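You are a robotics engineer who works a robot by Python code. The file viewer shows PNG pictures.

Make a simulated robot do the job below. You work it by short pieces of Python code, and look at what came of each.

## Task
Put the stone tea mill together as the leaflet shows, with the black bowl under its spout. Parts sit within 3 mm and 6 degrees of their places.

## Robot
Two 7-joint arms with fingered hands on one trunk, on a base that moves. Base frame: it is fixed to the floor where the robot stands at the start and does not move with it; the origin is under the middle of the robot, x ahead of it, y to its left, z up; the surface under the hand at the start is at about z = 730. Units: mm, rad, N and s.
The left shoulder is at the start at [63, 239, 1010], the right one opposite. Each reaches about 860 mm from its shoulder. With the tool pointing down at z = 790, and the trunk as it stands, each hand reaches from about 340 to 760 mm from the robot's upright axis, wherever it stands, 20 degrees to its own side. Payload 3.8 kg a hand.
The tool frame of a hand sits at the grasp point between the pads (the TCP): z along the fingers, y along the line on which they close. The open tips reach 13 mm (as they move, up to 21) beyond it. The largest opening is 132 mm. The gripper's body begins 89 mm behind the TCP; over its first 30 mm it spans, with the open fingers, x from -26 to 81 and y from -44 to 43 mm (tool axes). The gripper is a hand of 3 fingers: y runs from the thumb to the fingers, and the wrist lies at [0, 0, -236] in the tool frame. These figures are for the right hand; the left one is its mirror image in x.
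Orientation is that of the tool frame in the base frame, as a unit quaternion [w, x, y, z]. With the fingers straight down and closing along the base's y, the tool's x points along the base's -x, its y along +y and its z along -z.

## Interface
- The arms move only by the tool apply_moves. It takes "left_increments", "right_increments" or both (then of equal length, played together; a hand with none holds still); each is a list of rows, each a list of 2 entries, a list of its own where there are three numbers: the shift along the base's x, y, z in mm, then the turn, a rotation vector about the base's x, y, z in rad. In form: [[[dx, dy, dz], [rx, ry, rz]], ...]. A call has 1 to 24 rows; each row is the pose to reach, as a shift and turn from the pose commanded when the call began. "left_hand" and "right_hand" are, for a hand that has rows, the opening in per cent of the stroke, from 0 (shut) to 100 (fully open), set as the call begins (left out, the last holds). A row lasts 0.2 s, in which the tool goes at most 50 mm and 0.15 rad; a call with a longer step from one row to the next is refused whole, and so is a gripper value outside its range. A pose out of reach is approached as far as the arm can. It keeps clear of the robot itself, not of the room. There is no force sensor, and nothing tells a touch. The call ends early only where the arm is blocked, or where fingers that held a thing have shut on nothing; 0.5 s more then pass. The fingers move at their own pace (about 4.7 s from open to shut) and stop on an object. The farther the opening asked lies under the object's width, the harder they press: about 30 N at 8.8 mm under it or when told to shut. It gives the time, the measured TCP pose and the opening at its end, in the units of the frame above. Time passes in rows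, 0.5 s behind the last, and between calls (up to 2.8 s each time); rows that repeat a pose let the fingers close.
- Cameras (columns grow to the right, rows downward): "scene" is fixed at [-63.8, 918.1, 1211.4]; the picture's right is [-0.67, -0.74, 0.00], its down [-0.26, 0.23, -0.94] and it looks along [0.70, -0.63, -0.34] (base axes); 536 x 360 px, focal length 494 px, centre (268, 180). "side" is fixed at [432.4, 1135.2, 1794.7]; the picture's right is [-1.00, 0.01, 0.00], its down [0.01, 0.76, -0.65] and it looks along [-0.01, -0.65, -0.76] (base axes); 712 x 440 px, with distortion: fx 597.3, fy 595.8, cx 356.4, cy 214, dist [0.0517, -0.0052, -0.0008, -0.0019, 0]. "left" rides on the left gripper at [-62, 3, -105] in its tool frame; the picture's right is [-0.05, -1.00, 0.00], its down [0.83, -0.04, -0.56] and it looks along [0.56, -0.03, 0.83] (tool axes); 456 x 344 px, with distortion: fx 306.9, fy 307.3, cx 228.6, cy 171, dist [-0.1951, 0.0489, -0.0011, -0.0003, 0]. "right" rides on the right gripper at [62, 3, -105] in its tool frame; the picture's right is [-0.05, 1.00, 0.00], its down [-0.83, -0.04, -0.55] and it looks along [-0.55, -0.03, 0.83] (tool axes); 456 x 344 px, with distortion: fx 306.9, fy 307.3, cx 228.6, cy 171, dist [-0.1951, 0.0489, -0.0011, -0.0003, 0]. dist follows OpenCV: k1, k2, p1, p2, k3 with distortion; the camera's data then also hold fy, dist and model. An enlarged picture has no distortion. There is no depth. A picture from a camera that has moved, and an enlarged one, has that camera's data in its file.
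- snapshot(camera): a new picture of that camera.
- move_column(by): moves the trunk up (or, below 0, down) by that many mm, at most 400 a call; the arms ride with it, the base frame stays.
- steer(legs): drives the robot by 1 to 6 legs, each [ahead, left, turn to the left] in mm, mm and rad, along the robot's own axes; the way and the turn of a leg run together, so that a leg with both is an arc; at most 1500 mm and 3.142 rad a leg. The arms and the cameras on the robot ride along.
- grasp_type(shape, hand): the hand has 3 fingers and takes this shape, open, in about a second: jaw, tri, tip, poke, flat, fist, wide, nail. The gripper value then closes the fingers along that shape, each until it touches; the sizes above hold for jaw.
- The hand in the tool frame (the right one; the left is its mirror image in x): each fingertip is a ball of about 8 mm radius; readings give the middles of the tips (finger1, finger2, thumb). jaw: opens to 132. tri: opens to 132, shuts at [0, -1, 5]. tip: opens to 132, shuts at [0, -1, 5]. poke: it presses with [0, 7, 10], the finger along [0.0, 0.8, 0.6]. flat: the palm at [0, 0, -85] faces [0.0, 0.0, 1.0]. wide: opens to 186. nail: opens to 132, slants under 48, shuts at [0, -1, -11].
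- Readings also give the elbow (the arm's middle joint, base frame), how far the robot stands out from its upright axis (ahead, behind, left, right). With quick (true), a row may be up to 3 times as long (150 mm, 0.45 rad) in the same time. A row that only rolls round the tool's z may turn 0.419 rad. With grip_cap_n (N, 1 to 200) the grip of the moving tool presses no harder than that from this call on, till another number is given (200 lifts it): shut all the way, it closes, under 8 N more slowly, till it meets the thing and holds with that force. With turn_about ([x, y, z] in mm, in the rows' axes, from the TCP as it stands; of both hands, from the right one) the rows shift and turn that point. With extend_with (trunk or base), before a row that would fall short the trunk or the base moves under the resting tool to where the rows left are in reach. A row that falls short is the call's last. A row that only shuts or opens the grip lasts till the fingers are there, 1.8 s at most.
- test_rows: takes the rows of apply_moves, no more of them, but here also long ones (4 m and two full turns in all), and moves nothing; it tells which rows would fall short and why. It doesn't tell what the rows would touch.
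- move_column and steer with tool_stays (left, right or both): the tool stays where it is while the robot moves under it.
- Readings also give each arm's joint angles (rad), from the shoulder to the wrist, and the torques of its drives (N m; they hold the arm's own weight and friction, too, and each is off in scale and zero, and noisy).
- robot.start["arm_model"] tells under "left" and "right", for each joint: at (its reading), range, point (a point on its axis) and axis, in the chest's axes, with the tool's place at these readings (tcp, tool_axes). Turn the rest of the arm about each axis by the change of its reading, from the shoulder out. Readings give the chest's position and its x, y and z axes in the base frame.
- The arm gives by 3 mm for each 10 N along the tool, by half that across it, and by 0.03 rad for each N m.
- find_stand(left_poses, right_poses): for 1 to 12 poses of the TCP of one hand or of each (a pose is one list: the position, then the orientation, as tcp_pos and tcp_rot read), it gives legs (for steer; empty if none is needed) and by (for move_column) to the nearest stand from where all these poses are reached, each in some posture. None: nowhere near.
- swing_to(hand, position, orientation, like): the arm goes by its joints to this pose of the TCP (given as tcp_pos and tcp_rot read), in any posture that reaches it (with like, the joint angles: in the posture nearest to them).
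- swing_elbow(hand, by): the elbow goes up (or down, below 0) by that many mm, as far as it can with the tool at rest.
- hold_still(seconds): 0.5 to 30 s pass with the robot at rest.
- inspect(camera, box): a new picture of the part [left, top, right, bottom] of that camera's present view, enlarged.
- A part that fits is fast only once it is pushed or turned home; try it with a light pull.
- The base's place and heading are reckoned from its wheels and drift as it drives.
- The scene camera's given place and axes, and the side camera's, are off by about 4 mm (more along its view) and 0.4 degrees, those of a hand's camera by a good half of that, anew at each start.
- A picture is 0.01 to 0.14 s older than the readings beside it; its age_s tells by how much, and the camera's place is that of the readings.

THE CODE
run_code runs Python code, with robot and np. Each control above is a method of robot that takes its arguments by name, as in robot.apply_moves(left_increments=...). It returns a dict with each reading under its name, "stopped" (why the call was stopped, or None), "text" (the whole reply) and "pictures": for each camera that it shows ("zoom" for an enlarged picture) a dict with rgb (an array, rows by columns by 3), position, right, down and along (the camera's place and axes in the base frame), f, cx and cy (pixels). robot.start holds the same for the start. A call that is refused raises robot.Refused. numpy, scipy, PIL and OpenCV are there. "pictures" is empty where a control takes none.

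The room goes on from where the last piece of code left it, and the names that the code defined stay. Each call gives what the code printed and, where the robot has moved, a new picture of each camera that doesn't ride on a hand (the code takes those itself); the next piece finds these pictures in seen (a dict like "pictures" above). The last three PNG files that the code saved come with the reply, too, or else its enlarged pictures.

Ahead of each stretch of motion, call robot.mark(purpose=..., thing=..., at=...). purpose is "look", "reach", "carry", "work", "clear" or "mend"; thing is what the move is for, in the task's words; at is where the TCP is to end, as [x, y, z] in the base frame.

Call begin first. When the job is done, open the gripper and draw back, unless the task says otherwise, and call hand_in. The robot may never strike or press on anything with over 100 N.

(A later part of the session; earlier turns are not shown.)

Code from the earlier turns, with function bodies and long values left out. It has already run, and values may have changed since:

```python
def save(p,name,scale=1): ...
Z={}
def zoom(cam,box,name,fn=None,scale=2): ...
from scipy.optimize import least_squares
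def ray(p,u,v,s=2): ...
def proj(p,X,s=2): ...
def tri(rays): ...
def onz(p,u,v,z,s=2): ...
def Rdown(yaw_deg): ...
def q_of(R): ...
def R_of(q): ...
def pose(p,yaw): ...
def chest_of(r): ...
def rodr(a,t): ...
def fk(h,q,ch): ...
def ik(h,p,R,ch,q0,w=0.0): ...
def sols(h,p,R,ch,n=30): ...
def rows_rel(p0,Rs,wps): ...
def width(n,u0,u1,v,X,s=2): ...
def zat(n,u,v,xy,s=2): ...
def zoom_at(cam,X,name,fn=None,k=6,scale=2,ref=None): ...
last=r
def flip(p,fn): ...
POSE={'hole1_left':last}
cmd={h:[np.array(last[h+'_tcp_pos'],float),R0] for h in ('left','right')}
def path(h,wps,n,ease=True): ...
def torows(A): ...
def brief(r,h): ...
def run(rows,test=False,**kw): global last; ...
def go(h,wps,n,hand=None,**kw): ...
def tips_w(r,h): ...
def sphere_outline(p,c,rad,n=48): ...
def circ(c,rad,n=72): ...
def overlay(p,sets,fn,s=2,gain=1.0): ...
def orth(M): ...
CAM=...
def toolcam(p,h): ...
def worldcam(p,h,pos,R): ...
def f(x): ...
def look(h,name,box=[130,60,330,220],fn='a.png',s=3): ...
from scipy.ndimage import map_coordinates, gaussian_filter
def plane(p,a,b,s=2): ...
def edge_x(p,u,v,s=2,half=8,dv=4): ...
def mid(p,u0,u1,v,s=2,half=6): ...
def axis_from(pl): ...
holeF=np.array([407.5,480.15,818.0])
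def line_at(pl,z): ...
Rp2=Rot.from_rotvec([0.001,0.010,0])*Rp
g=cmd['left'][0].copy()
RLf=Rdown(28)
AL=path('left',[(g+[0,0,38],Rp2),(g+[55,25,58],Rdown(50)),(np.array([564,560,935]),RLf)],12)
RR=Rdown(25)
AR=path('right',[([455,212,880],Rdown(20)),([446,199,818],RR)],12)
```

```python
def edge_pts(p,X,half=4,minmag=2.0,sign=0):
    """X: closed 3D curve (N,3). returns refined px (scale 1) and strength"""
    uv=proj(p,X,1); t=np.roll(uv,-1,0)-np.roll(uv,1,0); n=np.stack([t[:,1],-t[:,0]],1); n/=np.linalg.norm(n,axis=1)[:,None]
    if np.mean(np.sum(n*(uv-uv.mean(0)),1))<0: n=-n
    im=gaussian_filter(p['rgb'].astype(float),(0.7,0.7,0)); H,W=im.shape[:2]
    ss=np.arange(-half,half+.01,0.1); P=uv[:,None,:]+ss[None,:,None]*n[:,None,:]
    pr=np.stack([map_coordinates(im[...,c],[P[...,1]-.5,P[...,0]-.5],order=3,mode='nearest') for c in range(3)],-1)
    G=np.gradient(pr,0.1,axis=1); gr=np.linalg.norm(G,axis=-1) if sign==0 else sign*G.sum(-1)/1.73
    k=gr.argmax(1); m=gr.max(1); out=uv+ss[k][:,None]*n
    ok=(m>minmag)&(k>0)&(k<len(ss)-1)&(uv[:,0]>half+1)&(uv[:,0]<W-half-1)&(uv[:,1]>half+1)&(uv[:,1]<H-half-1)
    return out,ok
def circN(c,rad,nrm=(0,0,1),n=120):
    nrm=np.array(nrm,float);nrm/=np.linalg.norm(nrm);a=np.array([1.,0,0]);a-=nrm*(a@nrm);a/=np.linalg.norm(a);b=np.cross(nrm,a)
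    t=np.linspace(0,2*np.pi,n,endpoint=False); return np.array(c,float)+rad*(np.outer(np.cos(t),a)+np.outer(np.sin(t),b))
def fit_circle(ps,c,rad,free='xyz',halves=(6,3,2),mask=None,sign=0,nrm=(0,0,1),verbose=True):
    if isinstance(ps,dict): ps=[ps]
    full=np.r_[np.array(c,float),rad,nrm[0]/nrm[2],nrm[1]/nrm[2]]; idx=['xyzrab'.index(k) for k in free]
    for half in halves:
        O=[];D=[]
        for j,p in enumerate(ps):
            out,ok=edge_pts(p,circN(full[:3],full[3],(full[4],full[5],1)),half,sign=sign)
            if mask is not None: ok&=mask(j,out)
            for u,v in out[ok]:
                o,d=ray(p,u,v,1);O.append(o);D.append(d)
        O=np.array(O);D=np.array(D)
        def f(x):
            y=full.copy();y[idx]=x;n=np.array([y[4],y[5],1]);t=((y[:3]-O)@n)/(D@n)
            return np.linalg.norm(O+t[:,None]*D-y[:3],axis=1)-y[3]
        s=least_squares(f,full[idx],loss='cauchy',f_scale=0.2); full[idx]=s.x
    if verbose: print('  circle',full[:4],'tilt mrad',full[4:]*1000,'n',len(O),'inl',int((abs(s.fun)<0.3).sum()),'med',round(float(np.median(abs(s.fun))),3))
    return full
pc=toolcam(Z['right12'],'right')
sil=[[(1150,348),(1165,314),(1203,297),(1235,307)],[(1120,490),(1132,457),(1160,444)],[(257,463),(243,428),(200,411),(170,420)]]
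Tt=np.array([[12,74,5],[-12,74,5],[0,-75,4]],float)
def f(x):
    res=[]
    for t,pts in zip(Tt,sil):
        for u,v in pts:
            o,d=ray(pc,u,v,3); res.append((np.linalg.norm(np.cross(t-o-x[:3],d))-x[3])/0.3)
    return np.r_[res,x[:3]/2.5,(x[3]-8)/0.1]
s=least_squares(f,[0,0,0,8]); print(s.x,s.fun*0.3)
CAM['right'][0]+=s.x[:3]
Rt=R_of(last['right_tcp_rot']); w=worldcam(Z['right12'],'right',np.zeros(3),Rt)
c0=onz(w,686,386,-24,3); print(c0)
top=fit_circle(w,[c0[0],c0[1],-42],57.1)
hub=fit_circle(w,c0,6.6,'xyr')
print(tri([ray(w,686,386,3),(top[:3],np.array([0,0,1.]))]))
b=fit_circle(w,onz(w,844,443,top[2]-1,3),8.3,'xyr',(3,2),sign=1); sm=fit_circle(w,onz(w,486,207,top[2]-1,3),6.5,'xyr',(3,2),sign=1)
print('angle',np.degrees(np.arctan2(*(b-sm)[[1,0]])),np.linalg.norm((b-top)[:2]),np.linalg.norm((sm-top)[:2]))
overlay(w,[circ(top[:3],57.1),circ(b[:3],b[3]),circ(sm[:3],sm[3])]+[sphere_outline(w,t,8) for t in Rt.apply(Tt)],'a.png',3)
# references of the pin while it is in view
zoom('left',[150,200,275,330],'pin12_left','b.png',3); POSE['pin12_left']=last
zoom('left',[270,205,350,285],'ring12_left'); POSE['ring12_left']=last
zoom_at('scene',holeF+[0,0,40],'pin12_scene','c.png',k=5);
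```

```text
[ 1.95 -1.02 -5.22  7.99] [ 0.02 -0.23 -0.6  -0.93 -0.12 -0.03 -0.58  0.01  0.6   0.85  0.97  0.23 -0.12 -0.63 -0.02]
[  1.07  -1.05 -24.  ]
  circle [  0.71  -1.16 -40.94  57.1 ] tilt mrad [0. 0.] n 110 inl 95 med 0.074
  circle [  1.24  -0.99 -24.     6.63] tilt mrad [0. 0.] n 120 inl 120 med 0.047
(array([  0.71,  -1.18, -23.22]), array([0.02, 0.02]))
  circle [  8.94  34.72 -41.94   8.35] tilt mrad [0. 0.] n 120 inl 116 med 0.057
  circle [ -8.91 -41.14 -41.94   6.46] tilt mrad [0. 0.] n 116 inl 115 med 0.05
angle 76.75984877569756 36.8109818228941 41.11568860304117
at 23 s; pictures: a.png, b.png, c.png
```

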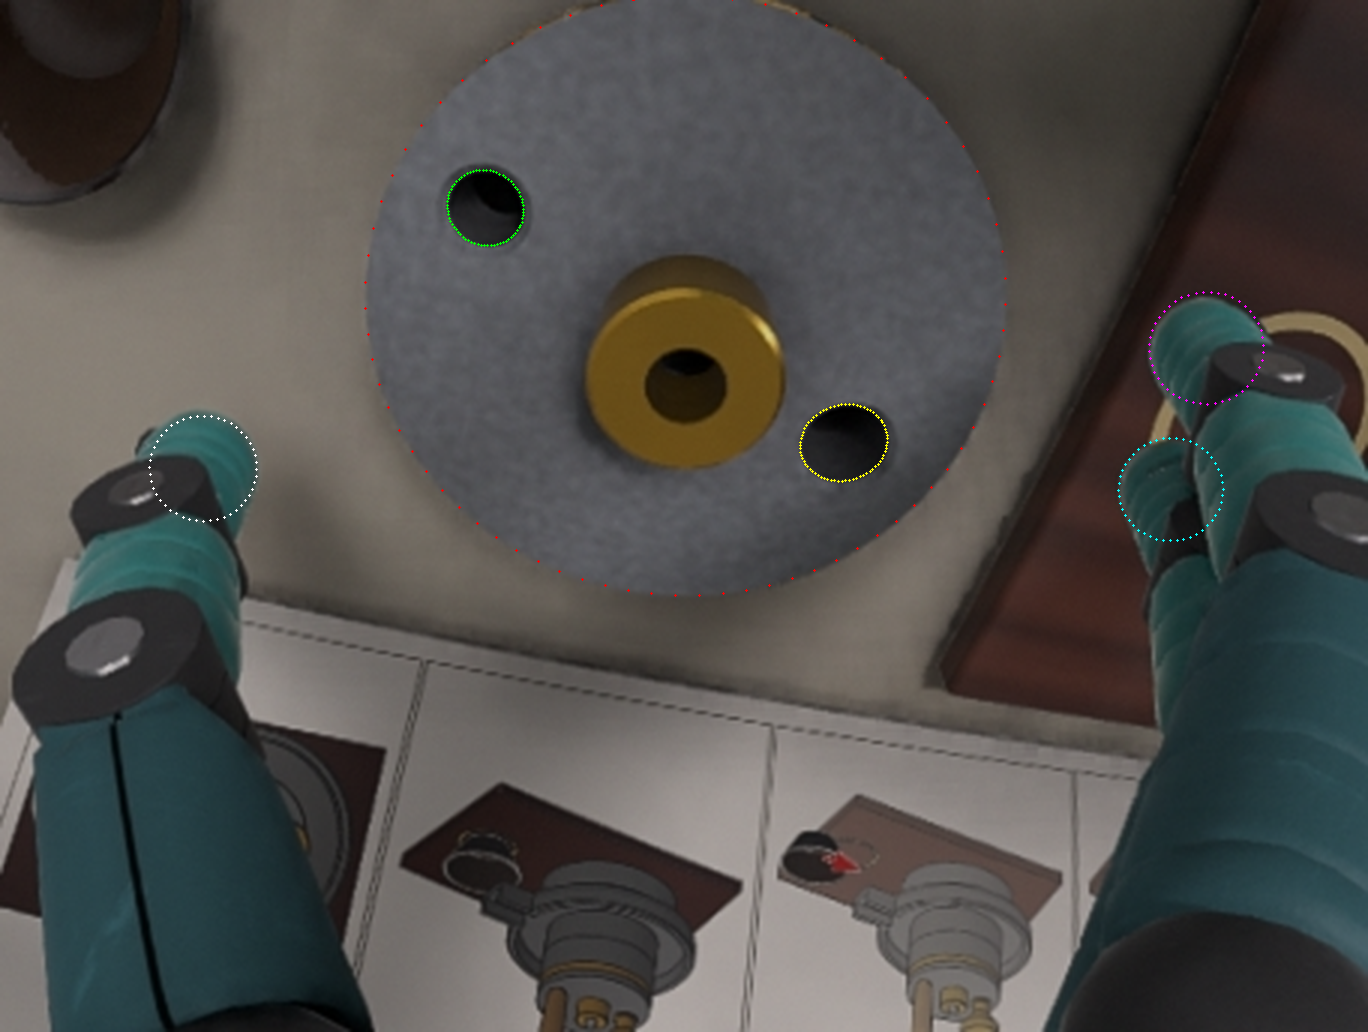

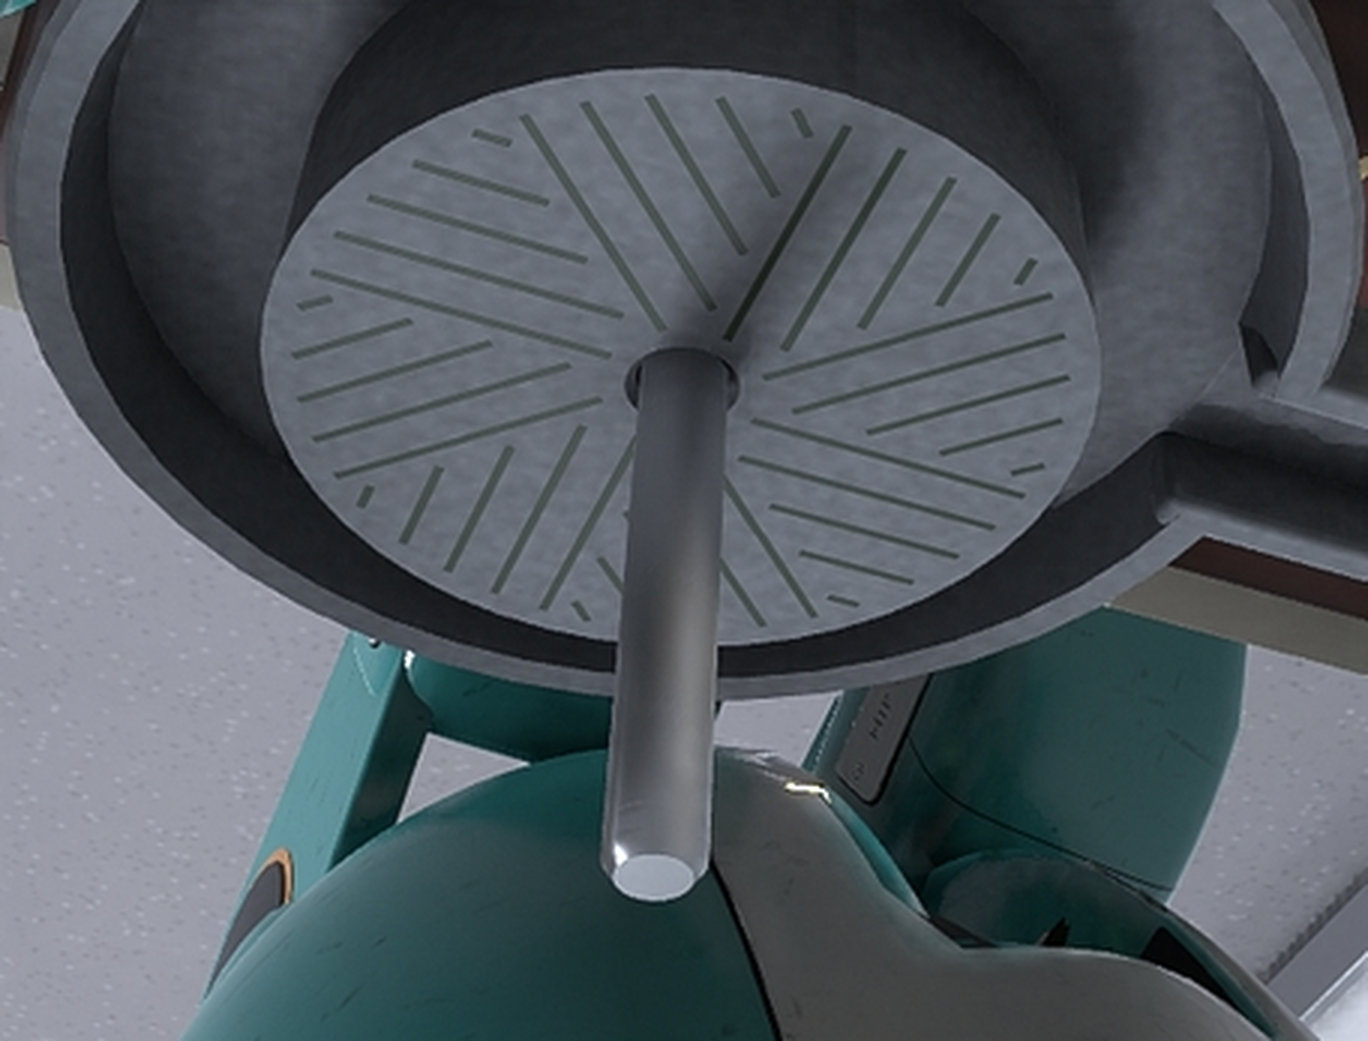

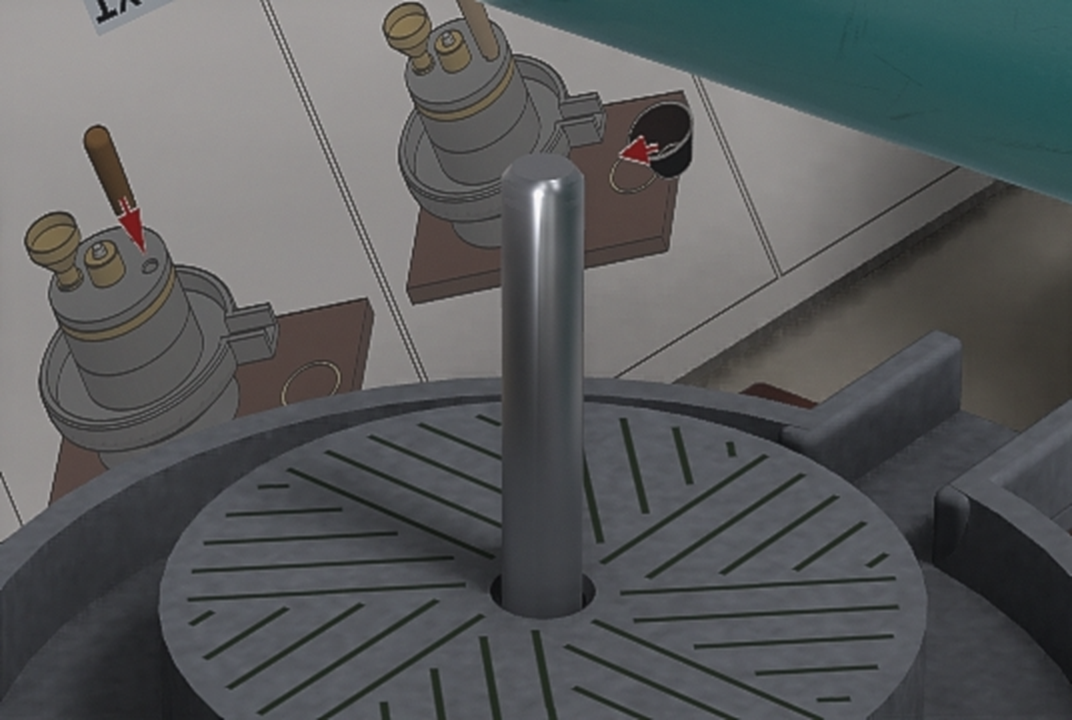

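```python
g=cmd['right'][0]+[0.7,-1.2,-63]
robot.mark(purpose='reach',thing='upper stone',at=g.tolist())
go('right',[(g+[0,0,35],None),(g,None)],6)
p=robot.snapshot(camera='right')['pictures']['right']; Z['right13']=p; POSE['right13']=last
run({'right':np.zeros((4,6))},right_hand=0,grip_cap_n=40)
p=robot.snapshot(camera='right')['pictures']['right']; Z['right14']=p; POSE['right14']=last; save(p,'a.png',3)
zoom_at('side',[450,196,790],'st14_side','c.png',k=5)
for n in ('right13','right14'):
    w=worldcam(Z[n],'right',np.zeros(3),R_of(POSE[n]['right_tcp_rot'])); fit_circle(w,[0,0,22],57.1)
```

```text
right t 24.3 stopped None pos [448.0, 198.5, 752.9] cmd [446.7 197.8 755. ] roterr(mrad) [1.52 2.39 1.22] w 131.8
   tips [[11.8, 73.8, 5.0], [-12.6, 74.2, 5.4], [-0.6, -74.7, 3.8]] q [1.967, 0.864, -1.286, 2.204, 1.536, -1.56, -0.23] tq [9.56, 2.58, 5.06, -0.5, -0.08, -0.02, -0.03] elbow [478.9, -98.3, 993.2] chest [127.4, 242.6, 1001.7]
["right joints allow a turn about the tool's z of: [3.142, -2.793]"]
right t 26.3 stopped None pos [447.6, 198.1, 753.9] cmd [446.7 197.8 755. ] roterr(mrad) [5.43 3.25 1.22] w 110.4
   tips [[12.0, 62.2, 5.6], [-12.0, 62.4, 5.6], [-0.4, -61.3, 5.5]] q [1.965, 0.867, -1.285, 2.206, 1.536, -1.557, -0.234] tq [10.39, 1.75, 5.18, -0.03, 0.02, 0.23, -0.02] elbow [483.5, -99.4, 994.6] chest [127.5, 242.5, 1001.7]
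["right joints allow a turn about the tool's z of: [3.142, -2.793]"]
  circle [-0.52  0.43 23.31 57.1 ] tilt mrad [0. 0.] n 107 inl 99 med 0.075
  circle [-0.87  1.07 23.2  57.1 ] tilt mrad [0. 0.] n 102 inl 90 med 0.079
at 26 s; pictures: scene, side, a.png, c.png
```

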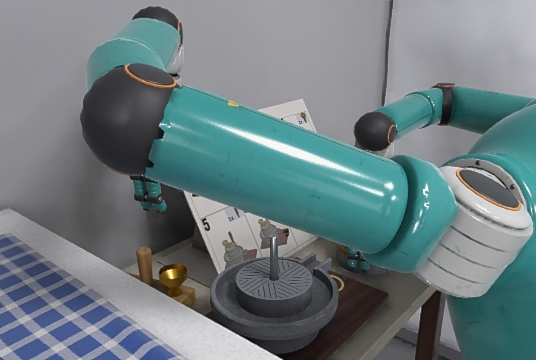

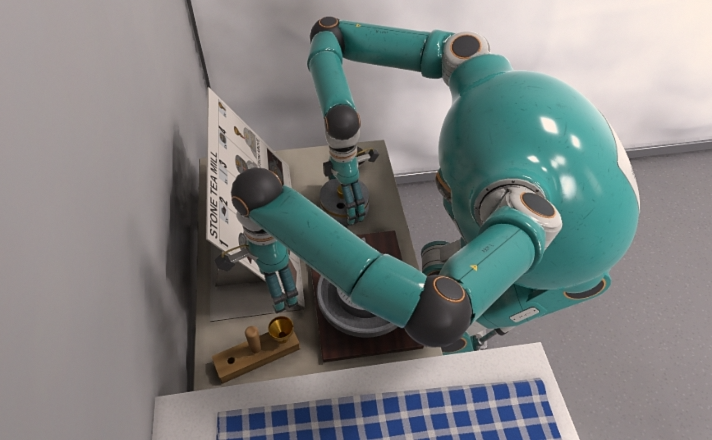

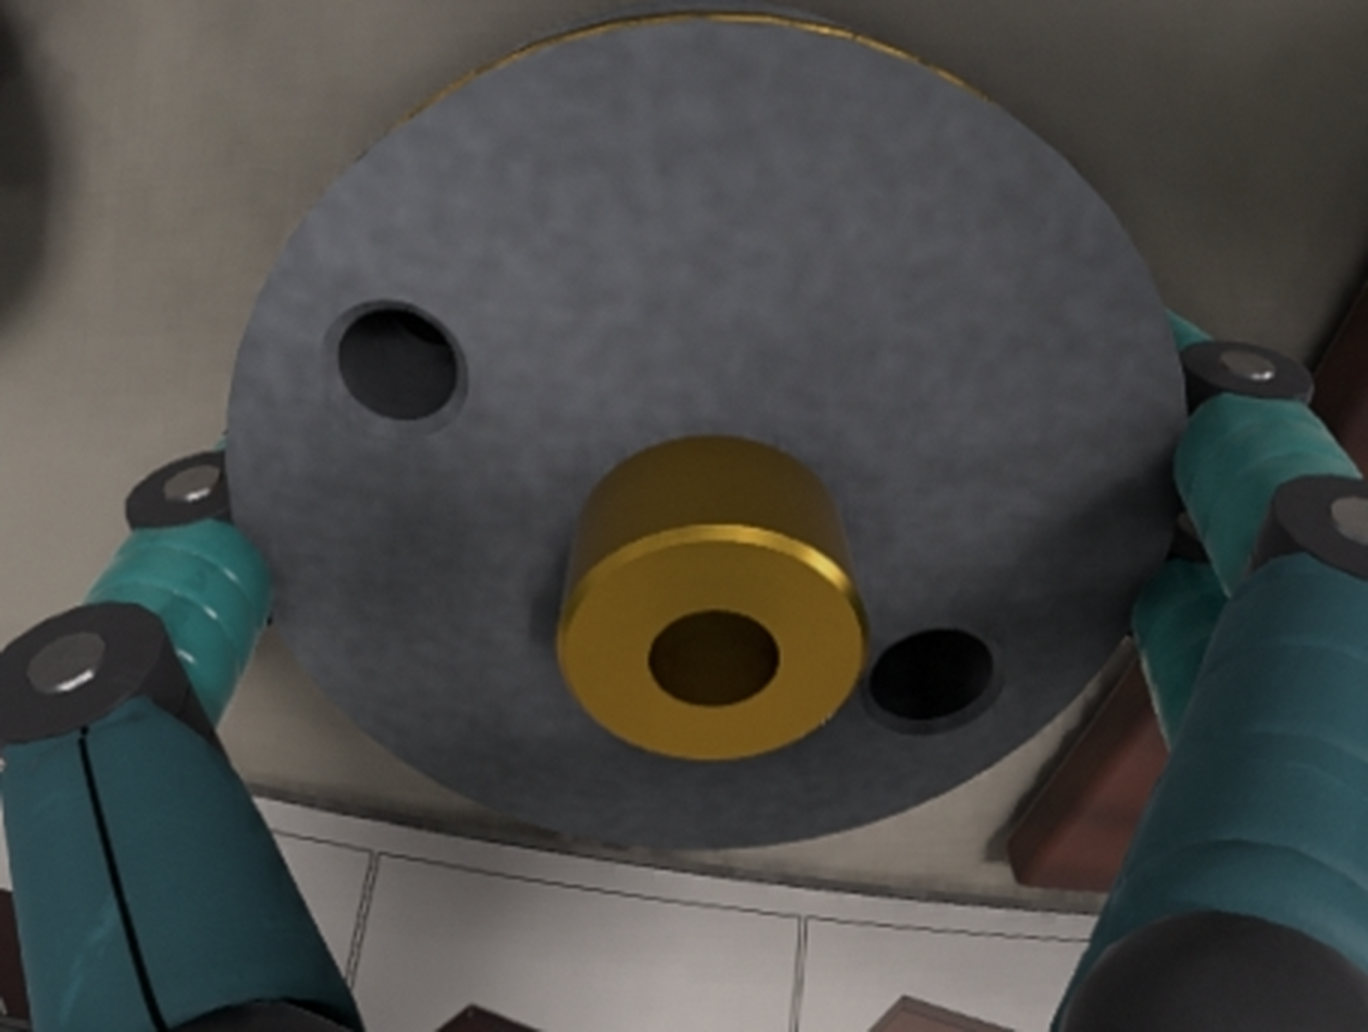

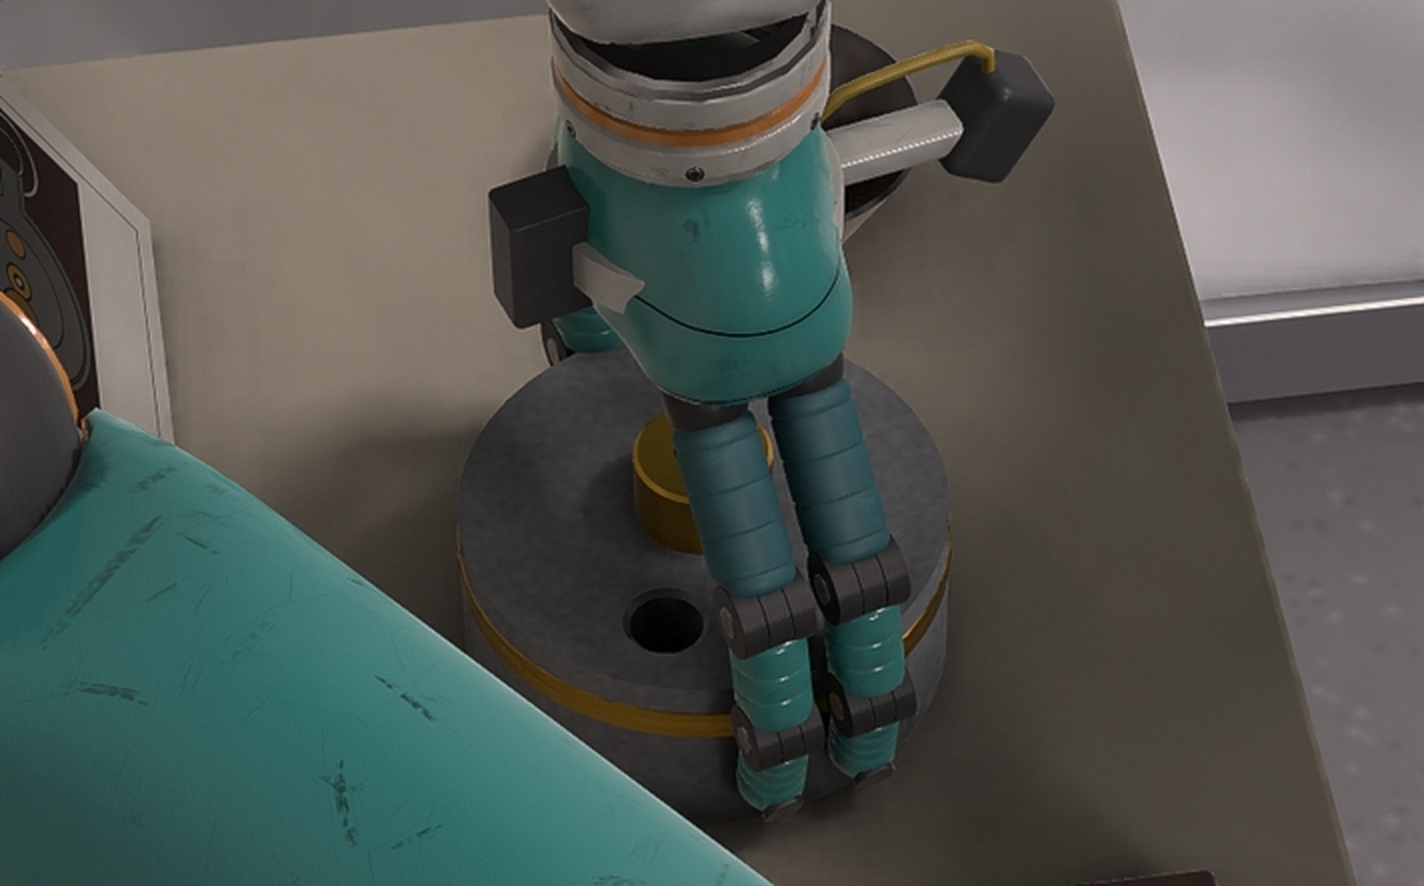

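```python
g=cmd['right'][0].copy()
robot.mark(purpose='carry',thing='upper stone',at=[403,483.6,851])
go('right',[(g+[0,0,28],None)],4)
p=robot.snapshot(camera='right')['pictures']['right']; Z['right15']=p; POSE['right15']=last
w=worldcam(p,'right',np.zeros(3),R_of(last['right_tcp_rot'])); c=fit_circle(w,[-0.8,1,23],57.1)
RS=Rdown(25+21.2)
if abs(c[2]-23.2)<2.5 and last['right_gripper_width']>105:
    A=path('right',[([444,215,850],Rdown(28)),([434,285,922],Rdown(35)),([418,385,946],Rdown(42)),([403,483.6,937],RS)],18)
    if run({'right':A},test=True):
        run({'right':A})
p=robot.snapshot(camera='right')['pictures']['right']; Z['right16']=p; POSE['right16']=last; save(p,'a.png',3)
zoom('left',[115,200,305,344],'st16_left','b.png',3); POSE['st16_left']=last
zoom_at('scene',holeF+[0,0,40],'st16_scene','c.png',k=5);
```

```text
right t 27.4 stopped None pos [446.3, 198.3, 782.5] cmd [446.7 197.8 783. ] roterr(mrad) [-0.43  1.95  1.22] w 110.1
   tips [[12.0, 62.2, 5.6], [-12.0, 62.4, 5.6], [-0.4, -61.3, 5.5]] q [2.012, 0.878, -1.239, 2.211, 1.611, -1.593, -0.225] tq [13.78, 3.13, 8.3, -1.23, -0.03, -0.15, -0.12] elbow [480.1, -97.0, 1010.2] chest [127.8, 242.7, 1001.7]
["right joints allow a turn about the tool's z of: [3.142, -2.793]"]
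  circle [-0.93  0.95 22.75 57.1 ] tilt mrad [0. 0.] n 107 inl 94 med 0.1
every row is in reach
right t 31.5 stopped None pos [405.0, 485.1, 937.7] cmd [403.  483.6 937. ] roterr(mrad) [-0.78  1.84 -0.76] w 110.1
   tips [[12.0, 62.2, 5.6], [-12.0, 62.4, 5.6], [-0.4, -61.3, 5.5]] q [2.555, 0.035, -1.133, 1.162, 1.819, -1.758, -0.644] tq [13.63, 8.96, 8.06, -2.02, 0.09, 0.09, 0.05] elbow [422.4, 191.1, 1111.8] chest [127.9, 243.0, 1001.6]
["right joints allow a turn about the tool's z of: [3.84, -2.269]"]
at 31 s; pictures: scene, side, a.png, b.png, c.png
```

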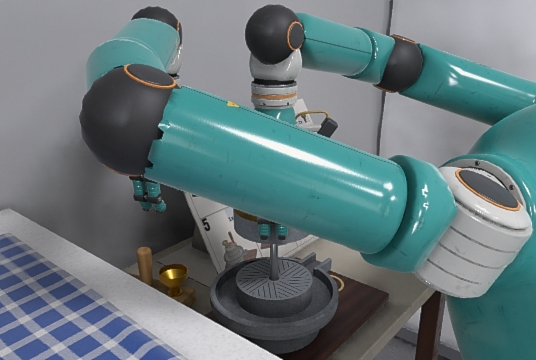

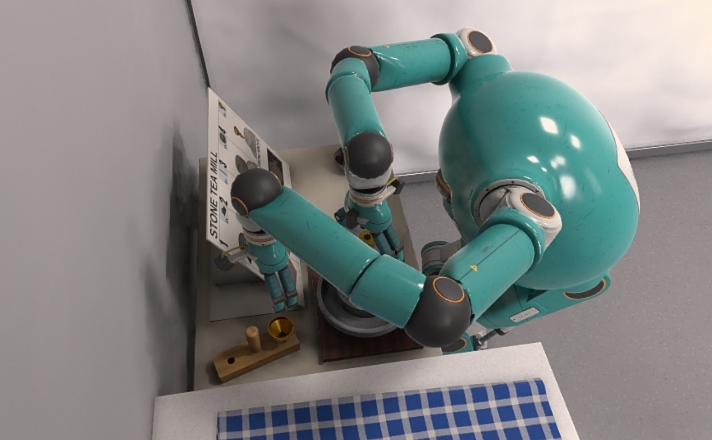

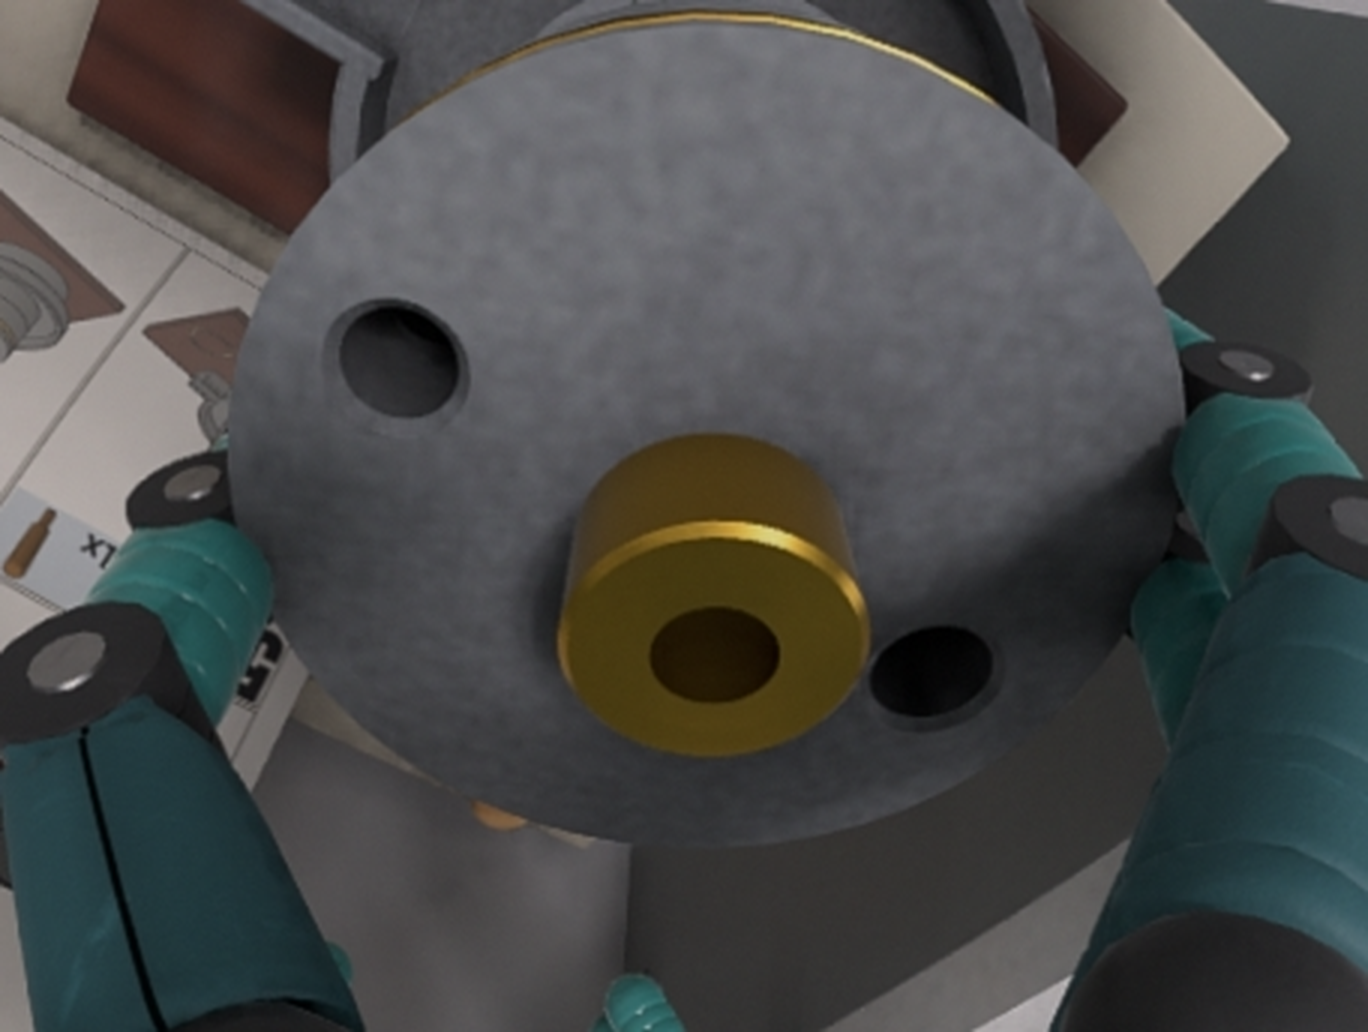

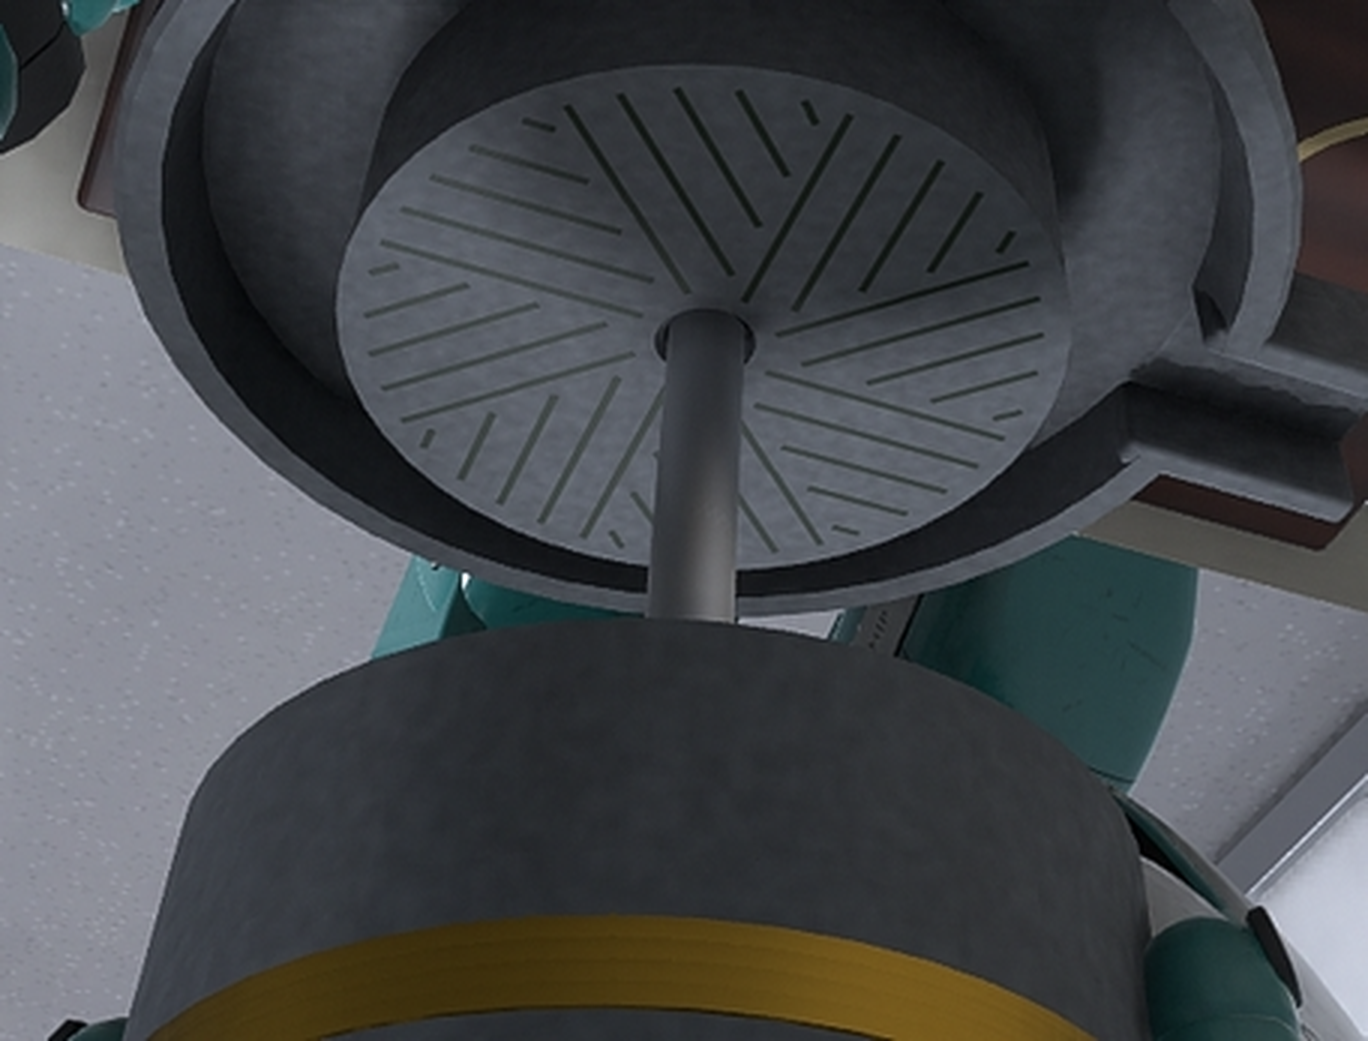

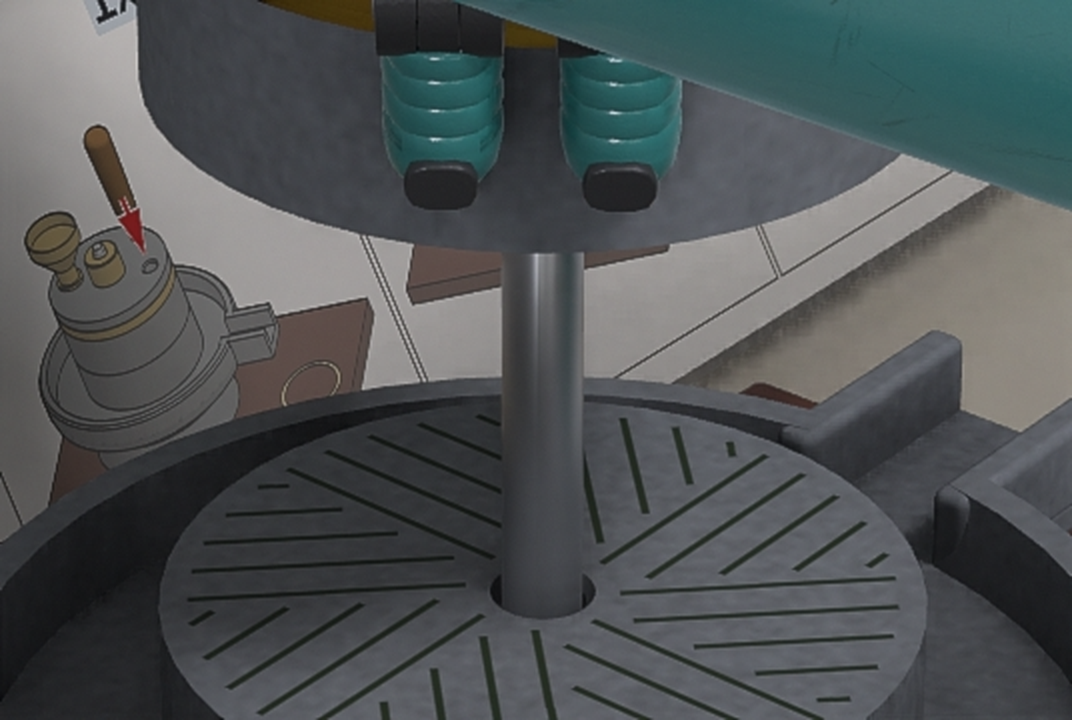

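```python
base=fit_circle([Z['hole0_scene'],Z['hole0_side']],holeF,57.1,'xyzr',(8,4,3))
def reg(p,guess,rad=57.1,free='xyz',halves=(10,5,2.5)):
    c=fit_circle(p,guess,rad,free,halves); q=dict(p); q['position']=p['position']-c[:3]; return q   # frame M: origin at centre of the lower stone's face
ps=reg(Z['st16_scene'],holeF); ps12=reg(Z['pin12_scene'],holeF)
RtL=R_of(last['left_tcp_rot'])
w=worldcam(Z['st16_left'],'left',np.zeros(3),RtL); pl=reg(w,onz(w,704,342,-109,3))
w=worldcam(Z['pin12_left'],'left',np.zeros(3),RtL); pl12=reg(w,onz(w,681,385,-109,3))
ptop,e=tri([ray(ps12,542.5,166),ray(pl12,654,877,3)]); print('pin top',ptop,e)
for p_,nm in ((pl12,'l'),(ps12,'s')): fit_circle(p_,ptop,4.6,'xy',(2,1.5))
def near(ps_,c):
    def m(j,uv):
        p=ps_[j]; X=circN(c,57.1); d=p['position'][:2]-X[:,:2]; n=(X-c)[:,:2]
        return np.sum(d*n,1)/np.linalg.norm(d,axis=1)/57.1>0.0
    return m
c0=np.array([0,0,85.])
for pp in ([ps],[pl],[ps,pl]):
    c=fit_circle(pp,c0,57.1,'xyz',(14,6,3),mask=near(pp,c0))
c2=fit_circle([ps,pl],c[:3],57.1,'xyzab',(3,2),mask=near([ps,pl],c0))
overlay(ps,[circ(c[:3],57.1),circ([0,0,0],57.1)],'a.png',2); overlay(pl,[circ(c[:3],57.1),circ([0,0,0],57.1)],'b.png',3)
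for n in ('right13','right14','right16'):
    w=worldcam(Z[n],'right',np.zeros(3),R_of(POSE[n]['right_tcp_rot'])); fit_circle(w,[0,0,22.8],57.1,'xyzab')
```

```text
circle [406.81 479.95 819.06  57.29] tilt mrad [0. 0.] n 191 inl 134 med 0.142
  circle [405.62 480.94 820.08  57.1 ] tilt mrad [0. 0.] n 77 inl 77 med 0.093
  circle [405.65 480.9  820.05  57.1 ] tilt mrad [0. 0.] n 79 inl 79 med 0.099
  circle [-161.06  -74.54 -105.51   57.1 ] tilt mrad [0. 0.] n 115 inl 112 med 0.094
  circle [-160.62  -74.45 -106.04   57.1 ] tilt mrad [0. 0.] n 115 inl 115 med 0.069
pin top [ 0.53  0.13 70.09] [0.04 0.04]
  circle [ 0.4   0.15 70.09  4.6 ] tilt mrad [0. 0.] n 118 inl 116 med 0.06
  circle [ 0.36  0.21 70.09  4.6 ] tilt mrad [0. 0.] n 106 inl 95 med 0.121
  circle [ 3.97 -2.26 83.74 57.1 ] tilt mrad [0. 0.] n 50 inl 48 med 0.067
  circle [-0.66  1.05 86.29 57.1 ] tilt mrad [0. 0.] n 51 inl 44 med 0.121
  circle [-0.2   1.3  86.66 57.1 ] tilt mrad [0. 0.] n 102 inl 85 med 0.127
  circle [ 0.03  0.98 86.8  57.1 ] tilt mrad [-2.52  7.9 ] n 99 inl 96 med 0.06
  circle [-0.57  0.45 23.26 57.1 ] tilt mrad [-2.48 -0.02] n 108 inl 97 med 0.071
  circle [-0.95  1.05 23.08 57.1 ] tilt mrad [-3.82 -1.11] n 97 inl 90 med 0.084
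  circle [-1.39  0.68 22.58 57.1 ] tilt mrad [-7.61 -0.  ] n 106 inl 88 med 0.088
at 31 s; pictures: a.png, b.png
```

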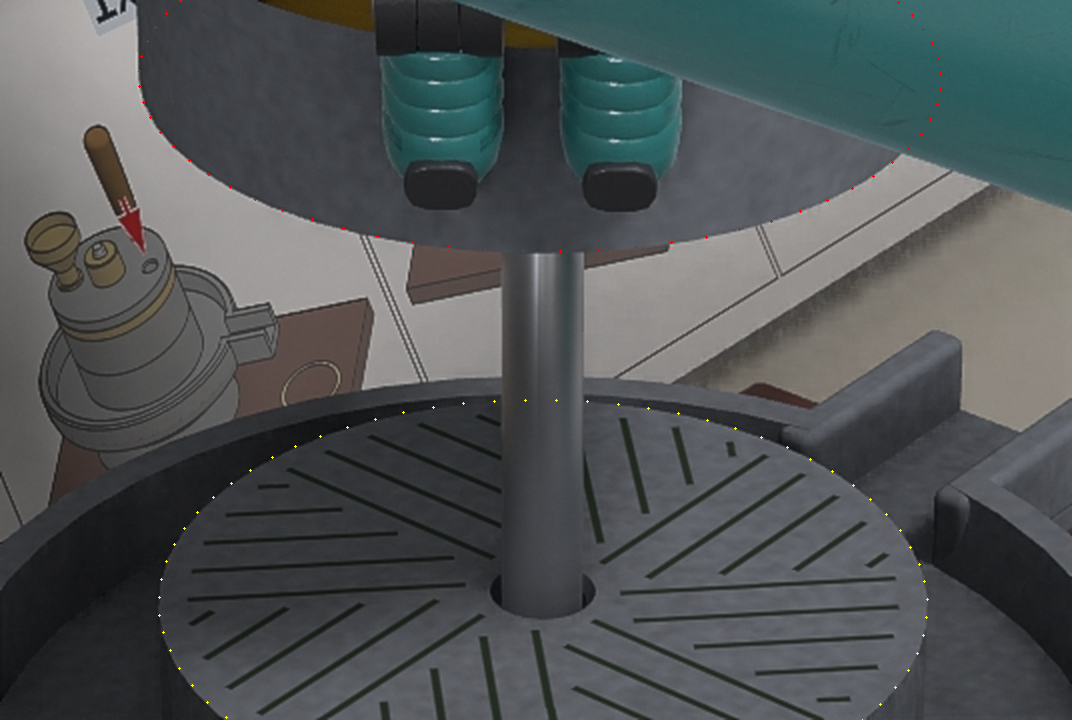

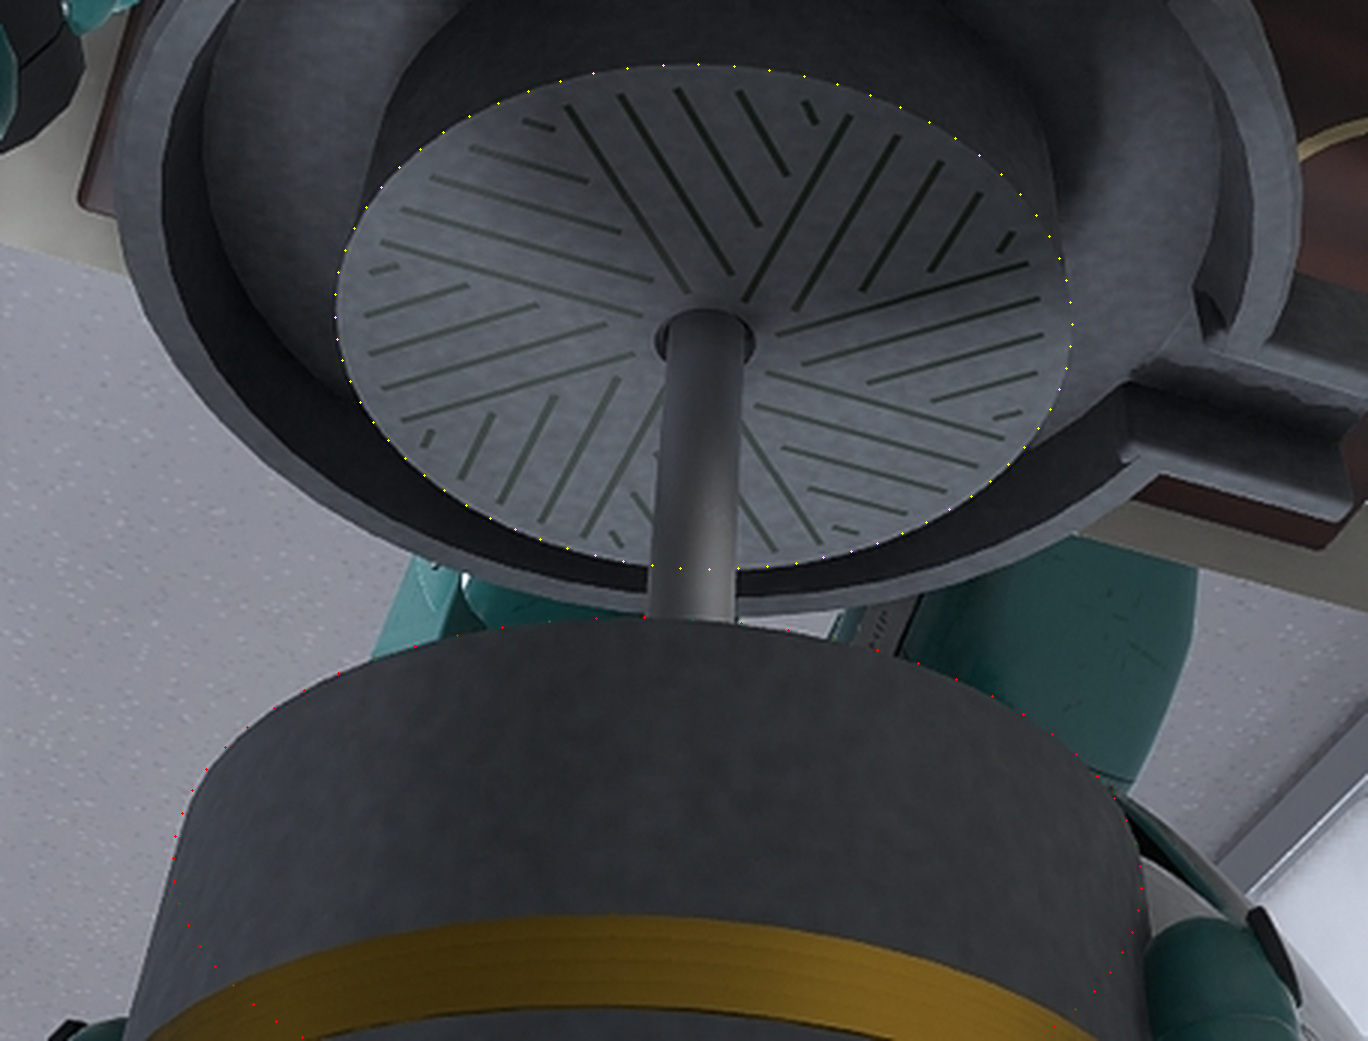

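```python
d=np.array([0.5,-0.9,0]); rv=np.array([0.003,0.003,0])
A=np.array([np.r_[d*f+[0,0,-dz],rv*f] for f,dz in [(0.7,4),(1,9),(1,13),(1,16),(1,19),(1,23),(1,28)]])
robot.mark(purpose='carry',thing='upper stone',at=(cmd['right'][0]+d-[0,0,87]).tolist())
run({'right':A})
p=robot.snapshot(camera='right')['pictures']['right']; Z['right17']=p; POSE['right17']=last
w=worldcam(p,'right',np.zeros(3),R_of(last['right_tcp_rot'])); c=fit_circle(w,[-1,1,22.6],57.1,'xyzab')
if abs(c[2]-22.6)<1 and last['right_tcp_pos'][2]-cmd['right'][0][2]<3 and last['stopped'] is None and last['right_joint torques'][0]>11:
    A=np.array([[0,0,-dz,0,0,0] for dz in (5,13,22,31,40,47,52,56,59,60.5)],float)
    run({'right':A})
p=robot.snapshot(camera='right')['pictures']['right']; Z['right18']=p; POSE['right18']=last; save(p,'a.png',3)
zoom('left',[115,200,305,344],'st18_left','b.png',3); POSE['st18_left']=last
zoom_at('scene',holeF+[0,0,20],'st18_scene','c.png',k=4);
```

```text
right t 33.8 stopped None pos [403.6, 483.5, 910.3] cmd [403.5 482.7 909. ] roterr(mrad) [-3.   -3.   -0.76] w 110.1
   tips [[12.0, 62.2, 5.6], [-12.0, 62.4, 5.6], [-0.4, -61.3, 5.5]] q [2.501, 0.037, -1.162, 1.223, 1.787, -1.716, -0.614] tq [13.17, 8.19, 8.71, -1.96, -0.02, -0.07, -0.02] elbow [426.8, 189.1, 1099.4] chest [127.8, 243.0, 1002.1]
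["right joints allow a turn about the tool's z of: [3.84, -2.269]"]
  circle [-1.46  0.71 22.56 57.1 ] tilt mrad [-10.8   -0.17] n 107 inl 92 med 0.113
right t 36.1 stopped None pos [405.0, 483.5, 850.7] cmd [403.5 482.7 848.5] roterr(mrad) [ 2.52 -0.64 -2.61] w 110.1
   tips [[12.0, 62.2, 5.6], [-12.0, 62.4, 5.6], [-0.4, -61.3, 5.5]] q [2.412, 0.033, -1.241, 1.297, 1.73, -1.625, -0.583] tq [12.16, 5.57, 7.51, -1.1, 0.28, -0.42, 0.01] elbow [443.2, 188.0, 1063.3] chest [128.2, 243.3, 999.4]
["right joints allow a turn about the tool's z of: [3.665, -2.443]"]
at 36 s; pictures: scene, side, a.png, b.png, c.png
```

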